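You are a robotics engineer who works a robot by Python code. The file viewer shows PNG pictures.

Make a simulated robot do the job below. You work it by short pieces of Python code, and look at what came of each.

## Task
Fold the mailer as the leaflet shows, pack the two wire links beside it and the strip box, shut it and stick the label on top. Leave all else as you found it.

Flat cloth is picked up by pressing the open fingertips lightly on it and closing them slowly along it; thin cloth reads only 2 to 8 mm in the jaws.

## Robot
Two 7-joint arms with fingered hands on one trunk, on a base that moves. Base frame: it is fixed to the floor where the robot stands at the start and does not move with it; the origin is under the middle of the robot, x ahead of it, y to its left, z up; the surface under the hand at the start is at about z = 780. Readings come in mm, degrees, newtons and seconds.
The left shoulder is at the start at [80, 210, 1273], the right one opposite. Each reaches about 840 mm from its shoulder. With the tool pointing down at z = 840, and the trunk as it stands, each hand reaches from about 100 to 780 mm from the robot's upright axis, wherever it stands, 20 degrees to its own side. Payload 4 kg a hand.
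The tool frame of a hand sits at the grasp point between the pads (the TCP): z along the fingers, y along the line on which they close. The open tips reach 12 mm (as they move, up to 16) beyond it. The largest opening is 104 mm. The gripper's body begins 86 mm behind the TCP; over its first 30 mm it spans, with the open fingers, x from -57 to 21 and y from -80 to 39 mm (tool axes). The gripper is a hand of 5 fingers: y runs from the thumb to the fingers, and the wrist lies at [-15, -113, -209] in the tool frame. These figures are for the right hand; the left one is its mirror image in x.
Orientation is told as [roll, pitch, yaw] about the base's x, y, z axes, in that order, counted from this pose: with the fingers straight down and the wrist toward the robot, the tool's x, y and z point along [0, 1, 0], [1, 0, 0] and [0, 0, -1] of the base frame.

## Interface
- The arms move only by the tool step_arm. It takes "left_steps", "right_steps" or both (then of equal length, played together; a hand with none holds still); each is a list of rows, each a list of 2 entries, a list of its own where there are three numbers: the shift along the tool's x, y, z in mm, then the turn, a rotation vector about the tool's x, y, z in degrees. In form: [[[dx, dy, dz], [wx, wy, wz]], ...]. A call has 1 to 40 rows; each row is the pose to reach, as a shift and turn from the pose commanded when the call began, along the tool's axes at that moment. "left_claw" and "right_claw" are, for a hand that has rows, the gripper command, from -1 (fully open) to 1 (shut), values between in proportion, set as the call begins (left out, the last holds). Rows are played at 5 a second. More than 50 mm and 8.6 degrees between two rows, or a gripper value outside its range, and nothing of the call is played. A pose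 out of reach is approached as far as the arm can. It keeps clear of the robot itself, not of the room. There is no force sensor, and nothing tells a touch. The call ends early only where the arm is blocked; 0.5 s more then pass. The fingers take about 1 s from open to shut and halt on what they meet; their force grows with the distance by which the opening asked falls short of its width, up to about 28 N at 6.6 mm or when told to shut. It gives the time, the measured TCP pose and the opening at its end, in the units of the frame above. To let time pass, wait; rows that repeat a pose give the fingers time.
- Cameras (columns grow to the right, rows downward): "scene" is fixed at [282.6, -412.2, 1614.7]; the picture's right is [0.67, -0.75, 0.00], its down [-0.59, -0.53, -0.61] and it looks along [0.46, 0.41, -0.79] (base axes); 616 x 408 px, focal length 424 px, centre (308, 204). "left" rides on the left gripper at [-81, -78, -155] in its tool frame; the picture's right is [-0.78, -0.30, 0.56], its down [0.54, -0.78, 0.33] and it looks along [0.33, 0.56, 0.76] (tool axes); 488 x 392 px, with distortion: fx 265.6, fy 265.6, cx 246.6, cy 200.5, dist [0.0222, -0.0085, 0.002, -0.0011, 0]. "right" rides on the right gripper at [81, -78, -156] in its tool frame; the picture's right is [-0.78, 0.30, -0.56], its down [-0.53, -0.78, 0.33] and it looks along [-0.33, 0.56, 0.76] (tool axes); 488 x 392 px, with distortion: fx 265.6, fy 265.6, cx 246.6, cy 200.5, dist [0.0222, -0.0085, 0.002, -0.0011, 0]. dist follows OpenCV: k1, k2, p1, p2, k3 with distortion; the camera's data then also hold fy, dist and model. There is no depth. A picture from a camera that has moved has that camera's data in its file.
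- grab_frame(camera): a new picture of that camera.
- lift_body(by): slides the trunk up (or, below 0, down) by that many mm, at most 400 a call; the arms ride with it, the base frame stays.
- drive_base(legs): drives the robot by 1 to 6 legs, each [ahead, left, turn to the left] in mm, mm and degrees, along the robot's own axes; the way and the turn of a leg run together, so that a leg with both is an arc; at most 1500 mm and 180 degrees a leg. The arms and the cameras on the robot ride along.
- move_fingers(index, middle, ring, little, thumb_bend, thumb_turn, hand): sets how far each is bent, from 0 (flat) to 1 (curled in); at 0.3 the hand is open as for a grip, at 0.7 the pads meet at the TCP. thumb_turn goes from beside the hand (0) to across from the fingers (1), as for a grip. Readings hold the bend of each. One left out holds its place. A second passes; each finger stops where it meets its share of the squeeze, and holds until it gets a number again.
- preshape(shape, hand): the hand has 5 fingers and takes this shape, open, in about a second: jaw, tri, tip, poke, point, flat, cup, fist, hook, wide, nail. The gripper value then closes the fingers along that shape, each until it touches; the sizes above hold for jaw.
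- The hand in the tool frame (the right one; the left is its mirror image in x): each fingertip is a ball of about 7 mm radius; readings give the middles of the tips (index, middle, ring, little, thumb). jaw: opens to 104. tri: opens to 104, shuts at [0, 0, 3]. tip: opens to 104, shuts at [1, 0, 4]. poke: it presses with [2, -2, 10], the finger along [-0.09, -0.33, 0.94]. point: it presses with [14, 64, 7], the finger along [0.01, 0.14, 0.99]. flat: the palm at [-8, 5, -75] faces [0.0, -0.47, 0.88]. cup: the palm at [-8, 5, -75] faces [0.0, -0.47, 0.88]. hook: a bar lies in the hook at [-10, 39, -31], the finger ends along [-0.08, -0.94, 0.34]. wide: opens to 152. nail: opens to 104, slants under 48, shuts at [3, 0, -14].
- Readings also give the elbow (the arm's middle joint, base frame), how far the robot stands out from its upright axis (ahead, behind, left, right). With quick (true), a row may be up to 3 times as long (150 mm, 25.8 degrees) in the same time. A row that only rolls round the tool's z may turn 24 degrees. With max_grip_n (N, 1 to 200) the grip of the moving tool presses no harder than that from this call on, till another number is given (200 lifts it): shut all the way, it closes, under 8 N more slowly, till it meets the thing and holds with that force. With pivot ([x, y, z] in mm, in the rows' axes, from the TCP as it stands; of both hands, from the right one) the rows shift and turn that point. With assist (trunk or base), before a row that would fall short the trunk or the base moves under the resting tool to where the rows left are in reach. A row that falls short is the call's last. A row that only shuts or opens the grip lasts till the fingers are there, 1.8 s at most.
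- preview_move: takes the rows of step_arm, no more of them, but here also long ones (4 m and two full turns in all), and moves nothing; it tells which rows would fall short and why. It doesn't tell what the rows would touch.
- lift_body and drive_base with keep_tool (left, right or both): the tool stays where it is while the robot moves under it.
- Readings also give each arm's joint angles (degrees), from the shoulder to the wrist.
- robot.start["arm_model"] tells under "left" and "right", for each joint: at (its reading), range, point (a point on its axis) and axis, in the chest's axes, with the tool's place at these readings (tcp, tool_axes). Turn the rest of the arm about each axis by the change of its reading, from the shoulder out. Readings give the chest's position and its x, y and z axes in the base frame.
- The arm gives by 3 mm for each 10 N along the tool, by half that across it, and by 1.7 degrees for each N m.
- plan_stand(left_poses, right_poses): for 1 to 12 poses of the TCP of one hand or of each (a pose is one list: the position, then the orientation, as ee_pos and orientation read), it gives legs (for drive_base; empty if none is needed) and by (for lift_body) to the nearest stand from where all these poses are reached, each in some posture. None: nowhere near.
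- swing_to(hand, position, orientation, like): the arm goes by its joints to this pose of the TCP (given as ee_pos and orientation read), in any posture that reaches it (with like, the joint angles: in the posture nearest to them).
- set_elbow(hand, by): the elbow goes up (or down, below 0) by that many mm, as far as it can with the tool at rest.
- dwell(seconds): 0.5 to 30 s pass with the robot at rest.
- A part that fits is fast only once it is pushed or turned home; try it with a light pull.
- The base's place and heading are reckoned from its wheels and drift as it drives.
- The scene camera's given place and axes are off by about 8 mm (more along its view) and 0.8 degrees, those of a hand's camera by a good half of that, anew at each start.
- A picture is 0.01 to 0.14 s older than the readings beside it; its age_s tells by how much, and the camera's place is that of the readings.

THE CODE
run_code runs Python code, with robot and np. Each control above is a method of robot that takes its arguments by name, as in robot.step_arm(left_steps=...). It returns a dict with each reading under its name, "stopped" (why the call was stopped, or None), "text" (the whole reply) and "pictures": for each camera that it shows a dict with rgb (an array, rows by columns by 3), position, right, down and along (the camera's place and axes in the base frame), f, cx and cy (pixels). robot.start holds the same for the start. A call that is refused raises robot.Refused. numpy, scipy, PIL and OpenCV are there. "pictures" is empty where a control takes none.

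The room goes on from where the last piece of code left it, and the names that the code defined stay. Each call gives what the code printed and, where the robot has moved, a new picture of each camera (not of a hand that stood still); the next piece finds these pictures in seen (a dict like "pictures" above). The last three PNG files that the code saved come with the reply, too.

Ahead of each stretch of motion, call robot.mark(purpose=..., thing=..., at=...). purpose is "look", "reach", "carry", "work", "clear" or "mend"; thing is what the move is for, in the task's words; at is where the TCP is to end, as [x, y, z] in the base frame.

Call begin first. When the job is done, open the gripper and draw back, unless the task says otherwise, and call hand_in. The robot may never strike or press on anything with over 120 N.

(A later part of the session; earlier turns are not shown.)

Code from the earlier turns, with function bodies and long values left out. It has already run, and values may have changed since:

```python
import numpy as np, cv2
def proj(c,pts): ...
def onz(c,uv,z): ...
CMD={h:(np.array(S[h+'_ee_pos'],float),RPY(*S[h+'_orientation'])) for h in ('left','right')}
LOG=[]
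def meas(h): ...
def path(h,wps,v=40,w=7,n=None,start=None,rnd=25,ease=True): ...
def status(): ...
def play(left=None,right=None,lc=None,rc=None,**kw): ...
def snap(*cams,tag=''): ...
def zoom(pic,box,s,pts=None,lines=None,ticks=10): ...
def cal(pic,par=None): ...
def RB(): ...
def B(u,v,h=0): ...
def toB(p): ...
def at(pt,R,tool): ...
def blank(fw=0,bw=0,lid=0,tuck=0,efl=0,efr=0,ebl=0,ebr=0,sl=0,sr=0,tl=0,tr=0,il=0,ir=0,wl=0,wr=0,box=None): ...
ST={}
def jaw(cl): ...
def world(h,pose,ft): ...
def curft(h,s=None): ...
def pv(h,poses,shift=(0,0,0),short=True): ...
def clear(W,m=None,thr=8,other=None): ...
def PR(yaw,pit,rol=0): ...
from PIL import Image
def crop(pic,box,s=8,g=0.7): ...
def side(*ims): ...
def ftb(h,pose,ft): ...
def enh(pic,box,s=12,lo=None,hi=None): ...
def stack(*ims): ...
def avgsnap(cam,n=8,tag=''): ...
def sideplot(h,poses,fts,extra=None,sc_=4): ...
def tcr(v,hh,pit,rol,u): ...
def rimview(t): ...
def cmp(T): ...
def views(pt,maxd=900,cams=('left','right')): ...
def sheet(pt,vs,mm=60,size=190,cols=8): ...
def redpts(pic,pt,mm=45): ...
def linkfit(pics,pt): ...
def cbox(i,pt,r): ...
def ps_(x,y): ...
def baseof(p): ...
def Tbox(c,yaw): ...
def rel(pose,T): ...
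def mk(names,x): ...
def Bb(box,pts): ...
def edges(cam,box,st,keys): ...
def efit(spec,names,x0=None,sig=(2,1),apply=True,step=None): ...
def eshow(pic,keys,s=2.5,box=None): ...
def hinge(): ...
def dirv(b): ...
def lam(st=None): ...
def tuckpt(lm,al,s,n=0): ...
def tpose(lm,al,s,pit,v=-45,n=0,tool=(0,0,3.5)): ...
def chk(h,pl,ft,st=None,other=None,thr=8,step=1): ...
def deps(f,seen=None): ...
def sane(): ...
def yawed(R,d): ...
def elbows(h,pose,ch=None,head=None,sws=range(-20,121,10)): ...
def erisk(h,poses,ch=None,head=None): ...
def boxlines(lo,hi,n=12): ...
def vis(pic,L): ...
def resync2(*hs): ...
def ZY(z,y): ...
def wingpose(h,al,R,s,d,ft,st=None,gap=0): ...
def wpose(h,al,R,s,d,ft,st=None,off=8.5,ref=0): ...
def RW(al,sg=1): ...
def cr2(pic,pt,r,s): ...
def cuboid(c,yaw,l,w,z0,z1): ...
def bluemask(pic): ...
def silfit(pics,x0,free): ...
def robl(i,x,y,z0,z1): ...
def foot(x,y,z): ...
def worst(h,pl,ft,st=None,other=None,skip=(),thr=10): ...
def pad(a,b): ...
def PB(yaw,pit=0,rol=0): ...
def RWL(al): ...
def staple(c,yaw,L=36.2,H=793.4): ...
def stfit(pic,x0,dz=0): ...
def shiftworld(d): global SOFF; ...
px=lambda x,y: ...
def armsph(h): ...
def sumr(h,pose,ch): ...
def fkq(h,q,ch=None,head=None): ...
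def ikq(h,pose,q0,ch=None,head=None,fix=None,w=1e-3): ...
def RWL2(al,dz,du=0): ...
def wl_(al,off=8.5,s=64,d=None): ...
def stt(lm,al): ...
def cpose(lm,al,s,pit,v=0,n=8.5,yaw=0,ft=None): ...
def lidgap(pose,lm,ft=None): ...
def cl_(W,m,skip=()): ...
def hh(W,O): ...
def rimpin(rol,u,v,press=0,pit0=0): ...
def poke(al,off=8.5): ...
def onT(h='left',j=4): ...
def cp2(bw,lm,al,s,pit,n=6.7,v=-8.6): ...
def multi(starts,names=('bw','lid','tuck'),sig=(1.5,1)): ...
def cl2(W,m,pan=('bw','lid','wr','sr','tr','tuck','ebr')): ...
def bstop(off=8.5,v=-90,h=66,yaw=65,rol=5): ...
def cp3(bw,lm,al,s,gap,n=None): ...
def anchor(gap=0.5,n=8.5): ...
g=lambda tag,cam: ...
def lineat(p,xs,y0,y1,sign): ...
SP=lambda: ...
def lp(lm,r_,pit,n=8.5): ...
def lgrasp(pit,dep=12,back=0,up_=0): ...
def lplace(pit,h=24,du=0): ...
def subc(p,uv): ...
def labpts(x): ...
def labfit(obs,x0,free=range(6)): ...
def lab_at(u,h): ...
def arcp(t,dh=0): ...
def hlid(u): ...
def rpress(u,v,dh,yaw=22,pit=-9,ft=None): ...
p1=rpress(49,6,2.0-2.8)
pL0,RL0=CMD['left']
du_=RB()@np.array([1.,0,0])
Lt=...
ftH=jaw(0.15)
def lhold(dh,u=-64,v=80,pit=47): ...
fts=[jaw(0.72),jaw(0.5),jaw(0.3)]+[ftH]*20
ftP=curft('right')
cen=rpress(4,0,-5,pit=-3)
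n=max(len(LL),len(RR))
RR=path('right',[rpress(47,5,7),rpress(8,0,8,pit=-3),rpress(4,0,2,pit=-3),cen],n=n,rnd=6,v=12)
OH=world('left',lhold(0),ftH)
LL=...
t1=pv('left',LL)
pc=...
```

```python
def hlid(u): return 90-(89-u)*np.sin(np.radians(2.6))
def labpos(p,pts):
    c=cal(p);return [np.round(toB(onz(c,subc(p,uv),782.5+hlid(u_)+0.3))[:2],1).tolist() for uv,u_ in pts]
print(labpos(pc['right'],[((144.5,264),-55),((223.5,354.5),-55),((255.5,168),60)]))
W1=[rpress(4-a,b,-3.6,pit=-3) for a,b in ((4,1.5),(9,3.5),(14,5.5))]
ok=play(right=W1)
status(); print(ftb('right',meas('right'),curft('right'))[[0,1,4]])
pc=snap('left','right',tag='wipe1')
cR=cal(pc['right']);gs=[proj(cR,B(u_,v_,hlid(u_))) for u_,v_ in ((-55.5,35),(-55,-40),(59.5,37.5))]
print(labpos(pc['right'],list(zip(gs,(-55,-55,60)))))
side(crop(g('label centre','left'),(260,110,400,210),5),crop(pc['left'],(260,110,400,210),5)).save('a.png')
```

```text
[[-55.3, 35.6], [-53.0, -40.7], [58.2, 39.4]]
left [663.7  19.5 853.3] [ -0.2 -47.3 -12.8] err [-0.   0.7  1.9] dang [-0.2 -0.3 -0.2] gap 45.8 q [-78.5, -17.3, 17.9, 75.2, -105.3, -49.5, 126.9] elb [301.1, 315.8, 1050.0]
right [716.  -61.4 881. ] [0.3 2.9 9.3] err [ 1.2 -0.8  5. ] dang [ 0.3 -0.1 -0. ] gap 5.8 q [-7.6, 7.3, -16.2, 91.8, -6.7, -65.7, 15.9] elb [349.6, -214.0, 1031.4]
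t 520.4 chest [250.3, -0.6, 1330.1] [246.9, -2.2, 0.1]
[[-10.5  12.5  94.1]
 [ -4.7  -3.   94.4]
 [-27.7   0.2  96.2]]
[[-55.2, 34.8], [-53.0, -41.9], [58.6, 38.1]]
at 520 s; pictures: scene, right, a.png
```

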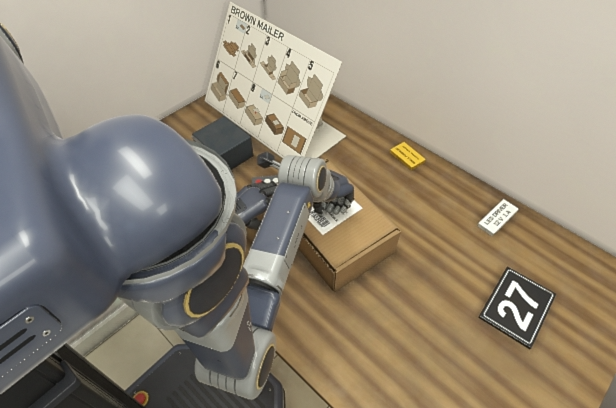

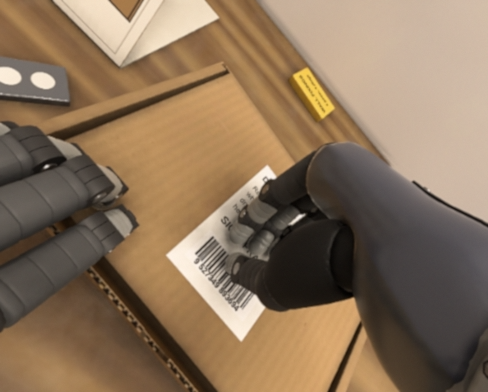

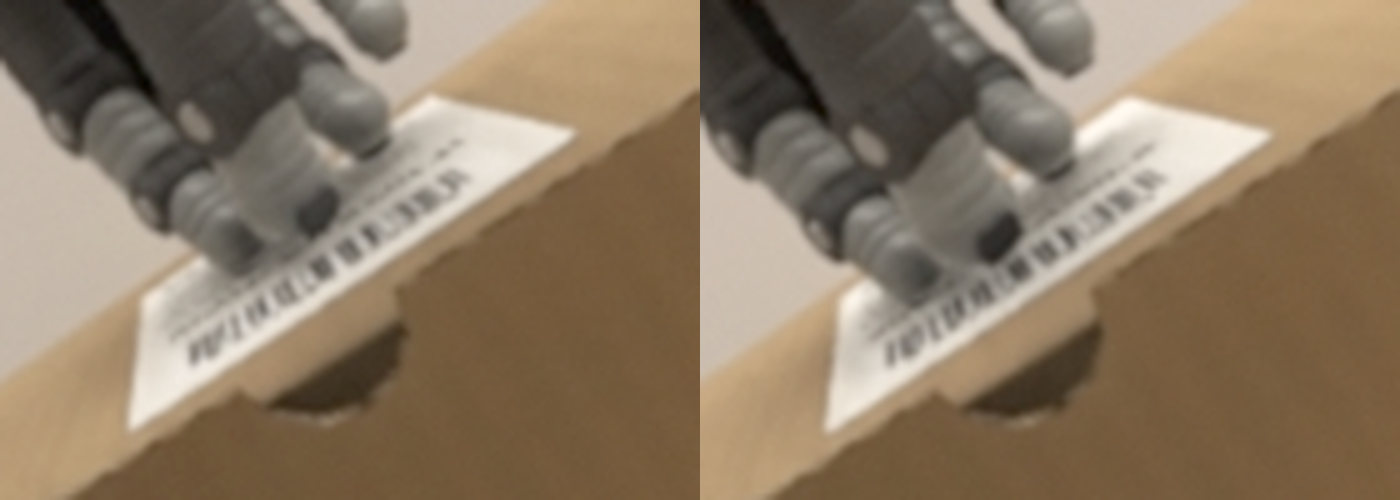

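```python
wp=[rpress(u_,v_,-2.6,pit=-3) for u_,v_ in ((-45,19),(-45,-22),(48,-22),(48,20),(15,20))]
W2=path('right',wp,v=16,rnd=6)
t2=pv('right',W2);print(len(W2),t2)
if 'every row is in reach' in t2:
    ok=play(right=W2)
    status(); print(ftb('right',meas('right'),curft('right'))[[0,1,4]],ftb('left',meas('left'),curft('left'))[[0,1,4]])
    pc=snap('left','right','scene',tag='wipe2')
    cR=cal(pc['right']);gs=[proj(cR,B(u_,v_,hlid(u_))) for u_,v_ in ((-55.5,35),(-53,-41),(58.5,38.5))]
    print(labpos(pc['right'],list(zip(gs,(-55,-55,60)))))
```

```text
19 every row is in reach
left [662.7  20.3 851.9] [ -0.2 -47.4 -12.6] err [-1.   1.5  0.5] dang [-0.2 -0.4 -0. ] gap 44.9 q [-78.5, -17.3, 17.8, 75.3, -105.3, -49.6, 126.9] elb [301.1, 315.8, 1050.0]
right [744.2 -51.6 882.4] [0.2 2.8 9.2] err [1.9 0.4 4.2] dang [ 0.2 -0.2 -0.1] gap 5.3 q [-9.7, 12.9, -14.7, 85.9, -5.9, -65.2, 16.7] elb [374.0, -210.1, 1034.1]
t 524.7 chest [250.1, -0.2, 1330.0] [246.9, -2.1, 0.1]
[[14.9 30.1 94.6]
 [19.7 12.2 95. ]
 [-2.3 15.9 97.6]] [[ -64.6   66.1   87.5]
 [ -65.2   82.9   87.7]
 [-106.4   71.7   44.6]]
Traceback (most recent call last):
  File "code340", line 9, in <module>
    print(labpos(pc['right'],list(zip(gs,(-55,-55,60)))))
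          ~~~~~~^^^^^^^^^^^^^^^^^^^^^^^^^^^^^^^^^^^^^^^^
  File "code339", line 3, in labpos
    c=cal(p);return [np.round(toB(onz(c,subc(p,uv),782.5+hlid(u_)+0.3))[:2],1).tolist() for uv,u_ in pts]
                                        ~~~~^^^^^^
  File "code332", line 3, in subc
    cv2.cornerSubPix(G,x,(4,4),(-1,-1),(3,40,0.01));return x[0,0].astype(float)
    ~~~~~~~~~~~~~~~~^^^^^^^^^^^^^^^^^^^^^^^^^^^^^^^
cv2.error: OpenCV(4.12.0) /io/opencv/modules/imgproc/src/cornersubpix.cpp:99: error: (-215:Assertion failed) Rect(0, 0, src.cols, src.rows).contains(cT) in function 'cornerSubPix'
at 525 s; pictures: scene, right
```

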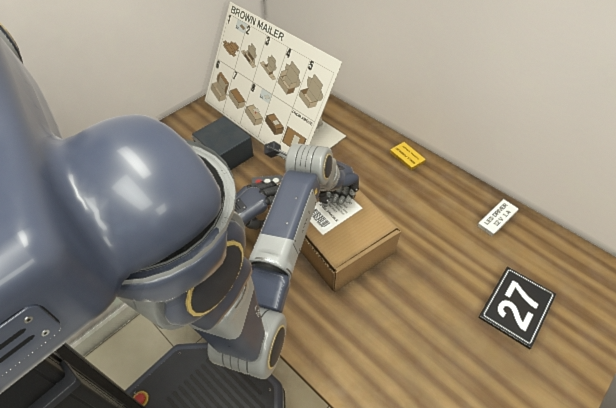

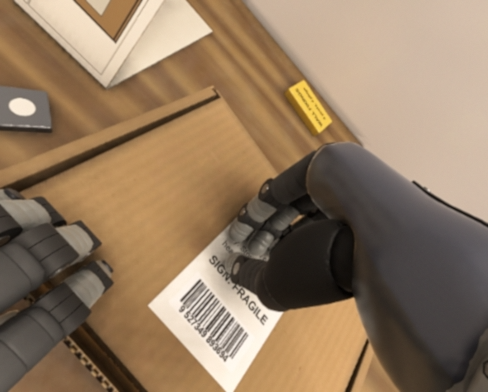

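```python
pR0,RR0=CMD['right'];pL0,RL0=CMD['left']
endR=(np.array([660,-250,1010.]),PR(5,12,12))
endL=(np.array([610,150,975.]),PR(-15,35,0))
RR=path('right',[(pR0+np.array([0,0,22]),RR0),(pR0+np.array([-12,-25,75]),RR0),endR],v=26,rnd=12)
LL=path('left',[(pL0+np.array([-3,1,12]),RL0),(pL0+np.array([-32,18,60]),RL0),endL],v=20,rnd=8)
n=max(len(RR),len(LL))
RR=path('right',[(pR0+np.array([0,0,22]),RR0),(pR0+np.array([-12,-25,75]),RR0),endR],v=26,rnd=12,n=n)
LL=path('left',[(pL0+np.array([-3,1,12]),RL0),(pL0+np.array([-32,18,60]),RL0),endL],v=20,rnd=8,n=n)
t1=pv('left',LL);t2=pv('right',RR);print(n,t1,t2)
fl=[jaw(max(-1,0.15-0.4*i)) for i in range(n)];fr=[jaw(max(-1,0.9-0.4*i)) for i in range(n)]
print(worst('left',LL,fl,thr=10),worst('right',RR,fr,other=[world('left',p,f_) for p,f_ in zip(LL,fl)],thr=10),erisk('right',RR))
if 'every row is in reach' in t1 and 'every row is in reach' in t2:
    robot.mark(purpose='clear',thing='mailer',at=np.round(endR[0],1).tolist())
    ok=play(left=LL[:2],right=RR[:2])
    if ok: ok=play(left=LL[2:],right=RR[2:],lc=-1,rc=-1)
    status()
    pc=snap('left','right','scene',tag='final')
    side(crop(pc['scene'],(240,140,420,320),5),Image.fromarray(pc['right']['rgb']).resize((1120,900),Image.BICUBIC)).save('a.png')
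```

```text
13 every row is in reach every row is in reach
{'index-lid': (8.0, 0), 'middle-lid': (8.0, 0)} {} (103, 'cabinet', 20, [266.0, -285.0, 1046.0])
left [609.6 151.  975.6] [ -0.3 -35.  -14.8] err [-0.4  1.   0.6] dang [-0.2  0.1  0. ] gap 99.3 q [-71.1, -55.4, 19.8, 120.9, -72.0, -35.6, 103.0] elb [239.6, 451.3, 1175.2]
right [ 660.3 -249.4 1011.5] [ 12.2 -11.9   5. ] err [0.3 0.6 1.5] dang [0.2 0.1 0. ] gap 95.2 q [18.6, -4.8, 12.0, 121.2, 36.4, -79.7, -26.6] elb [289.5, -191.0, 1032.4]
t 528.7 chest [251.0, 1.8, 1330.2] [246.9, -2.1, 0.1]
at 531 s; pictures: scene, right, left
```

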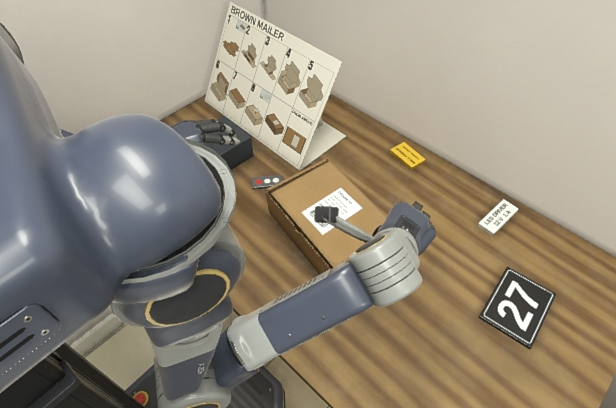

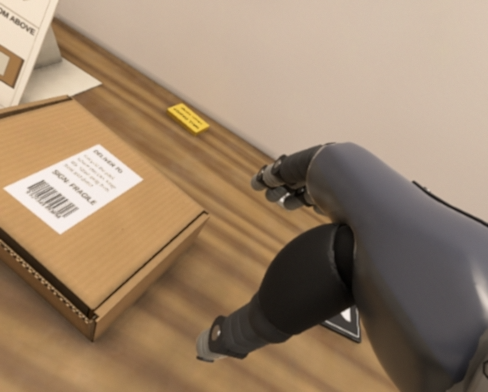

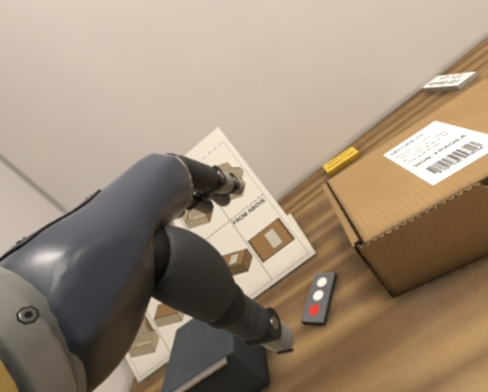

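```python
x=labfit([(pc['right'],'FL',(4,188)),(pc['right'],'FR',(60,233)),(pc['right'],'BR',(143,179)),(pc['right'],'BL',(92,144)),(pc['left'],'FL',(433,184)),(pc['left'],'BL',(385,155)),(pc['left'],'BR',(436,122))],[3,0,87,0,-3,0])
efit([(pc['right'],['lid','rimR','fwtop','outR']),(pc['left'],['fwtop','outL','outF']),(pc['scene'],['lid','fwtop','outF'])],['x','y','yaw','bw','lid'],sig=(1.5,1),apply=False)
first=LOG[0]
side(Image.fromarray(first['rgb']).resize((924,612),Image.BICUBIC),Image.fromarray(pc['scene']['rgb']).resize((924,612),Image.BICUBIC)).save('a.png')
side(crop(pc['right'],(0,80,240,350),4),crop(pc['left'],(300,60,488,330),4)).save('b.png')
```

```text
centre [ 1.9 -1.6 86.3] yaw,tilt,roll [ 2.8 -0.5 -1.7] res [-2.4  0.7  0.3 -0.  -0.  -0.3  4.2 -2.1  0.7 -0.3  0.1  2.3 -0.1  0.3]
[733.6 -67.7 782.5] -12.8 {'bw': np.float64(89.2), 'lid': np.float64(94.6)} score 533.4
at 531 s; pictures: a.png, b.png
```

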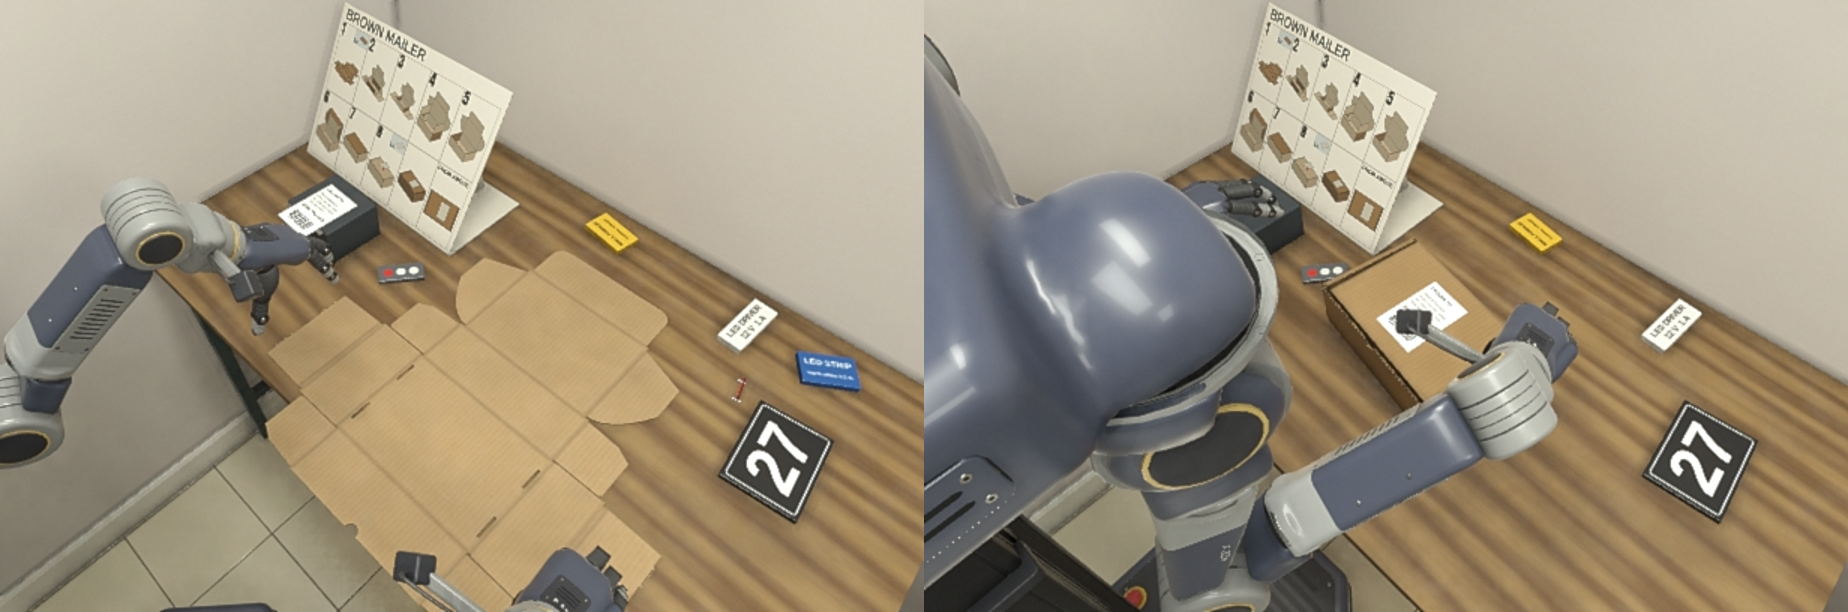

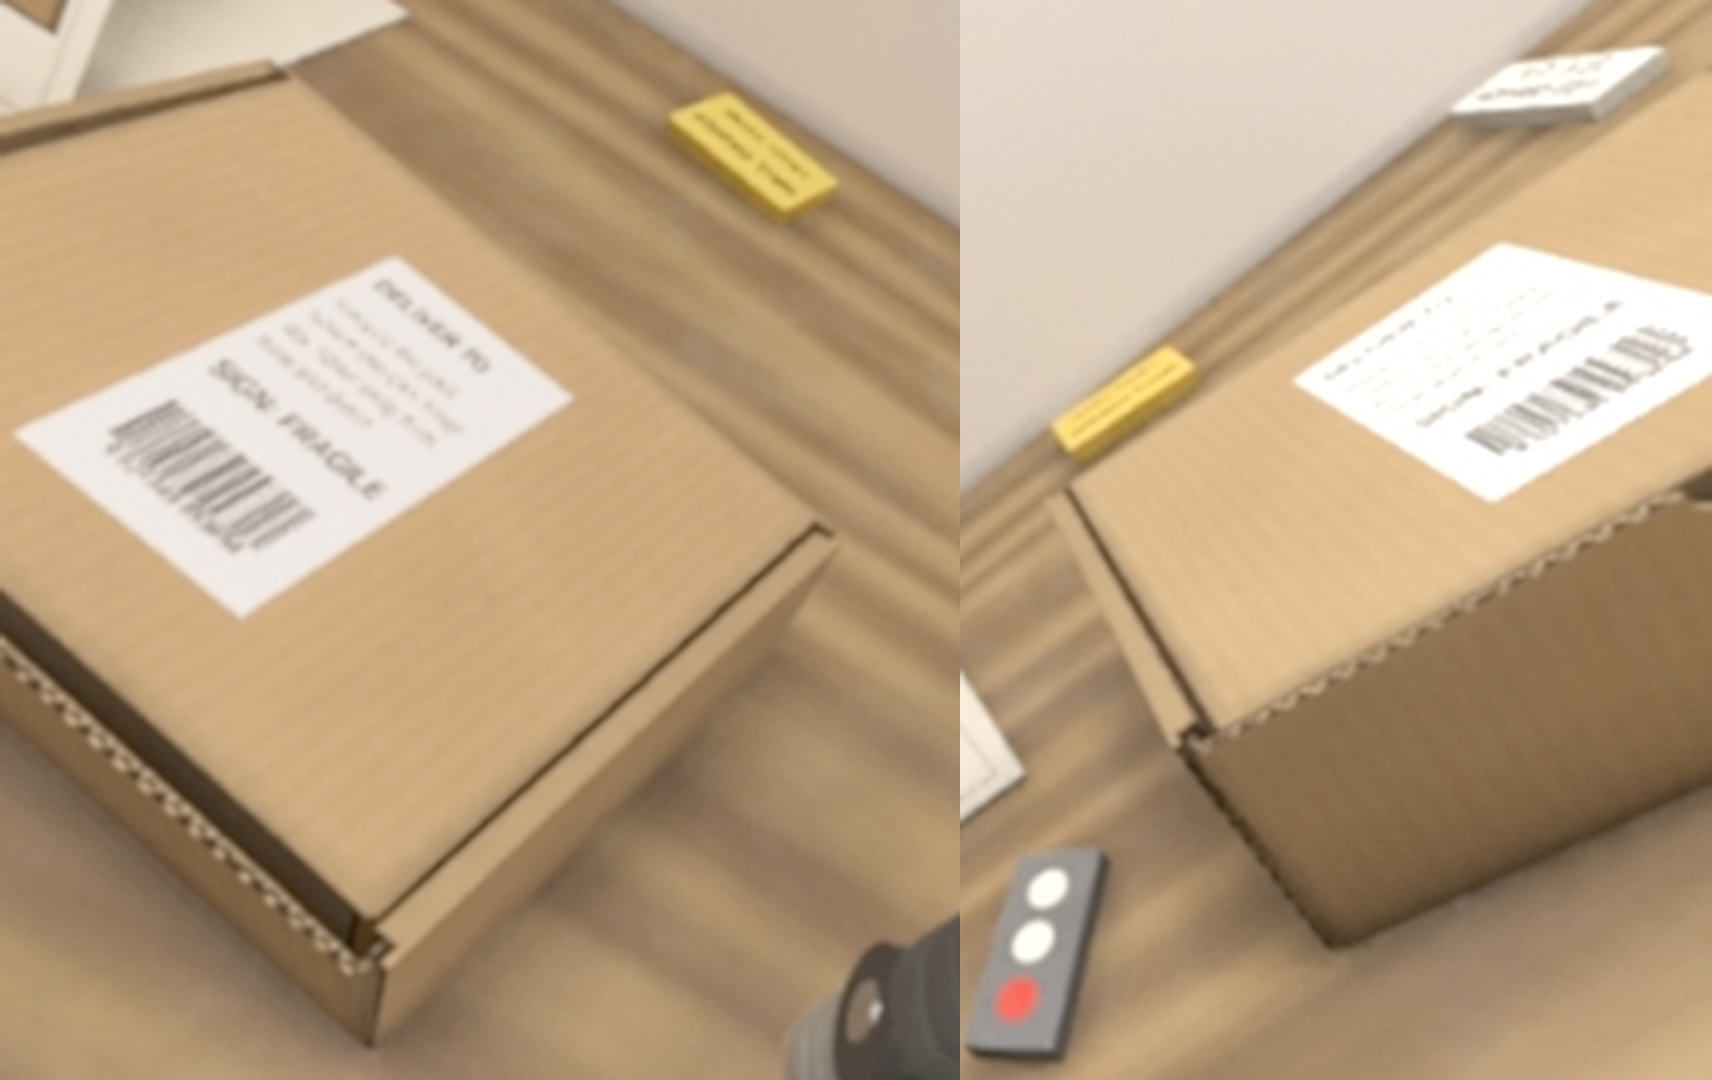

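Request:
hand_in()

```text
Handed in.
```

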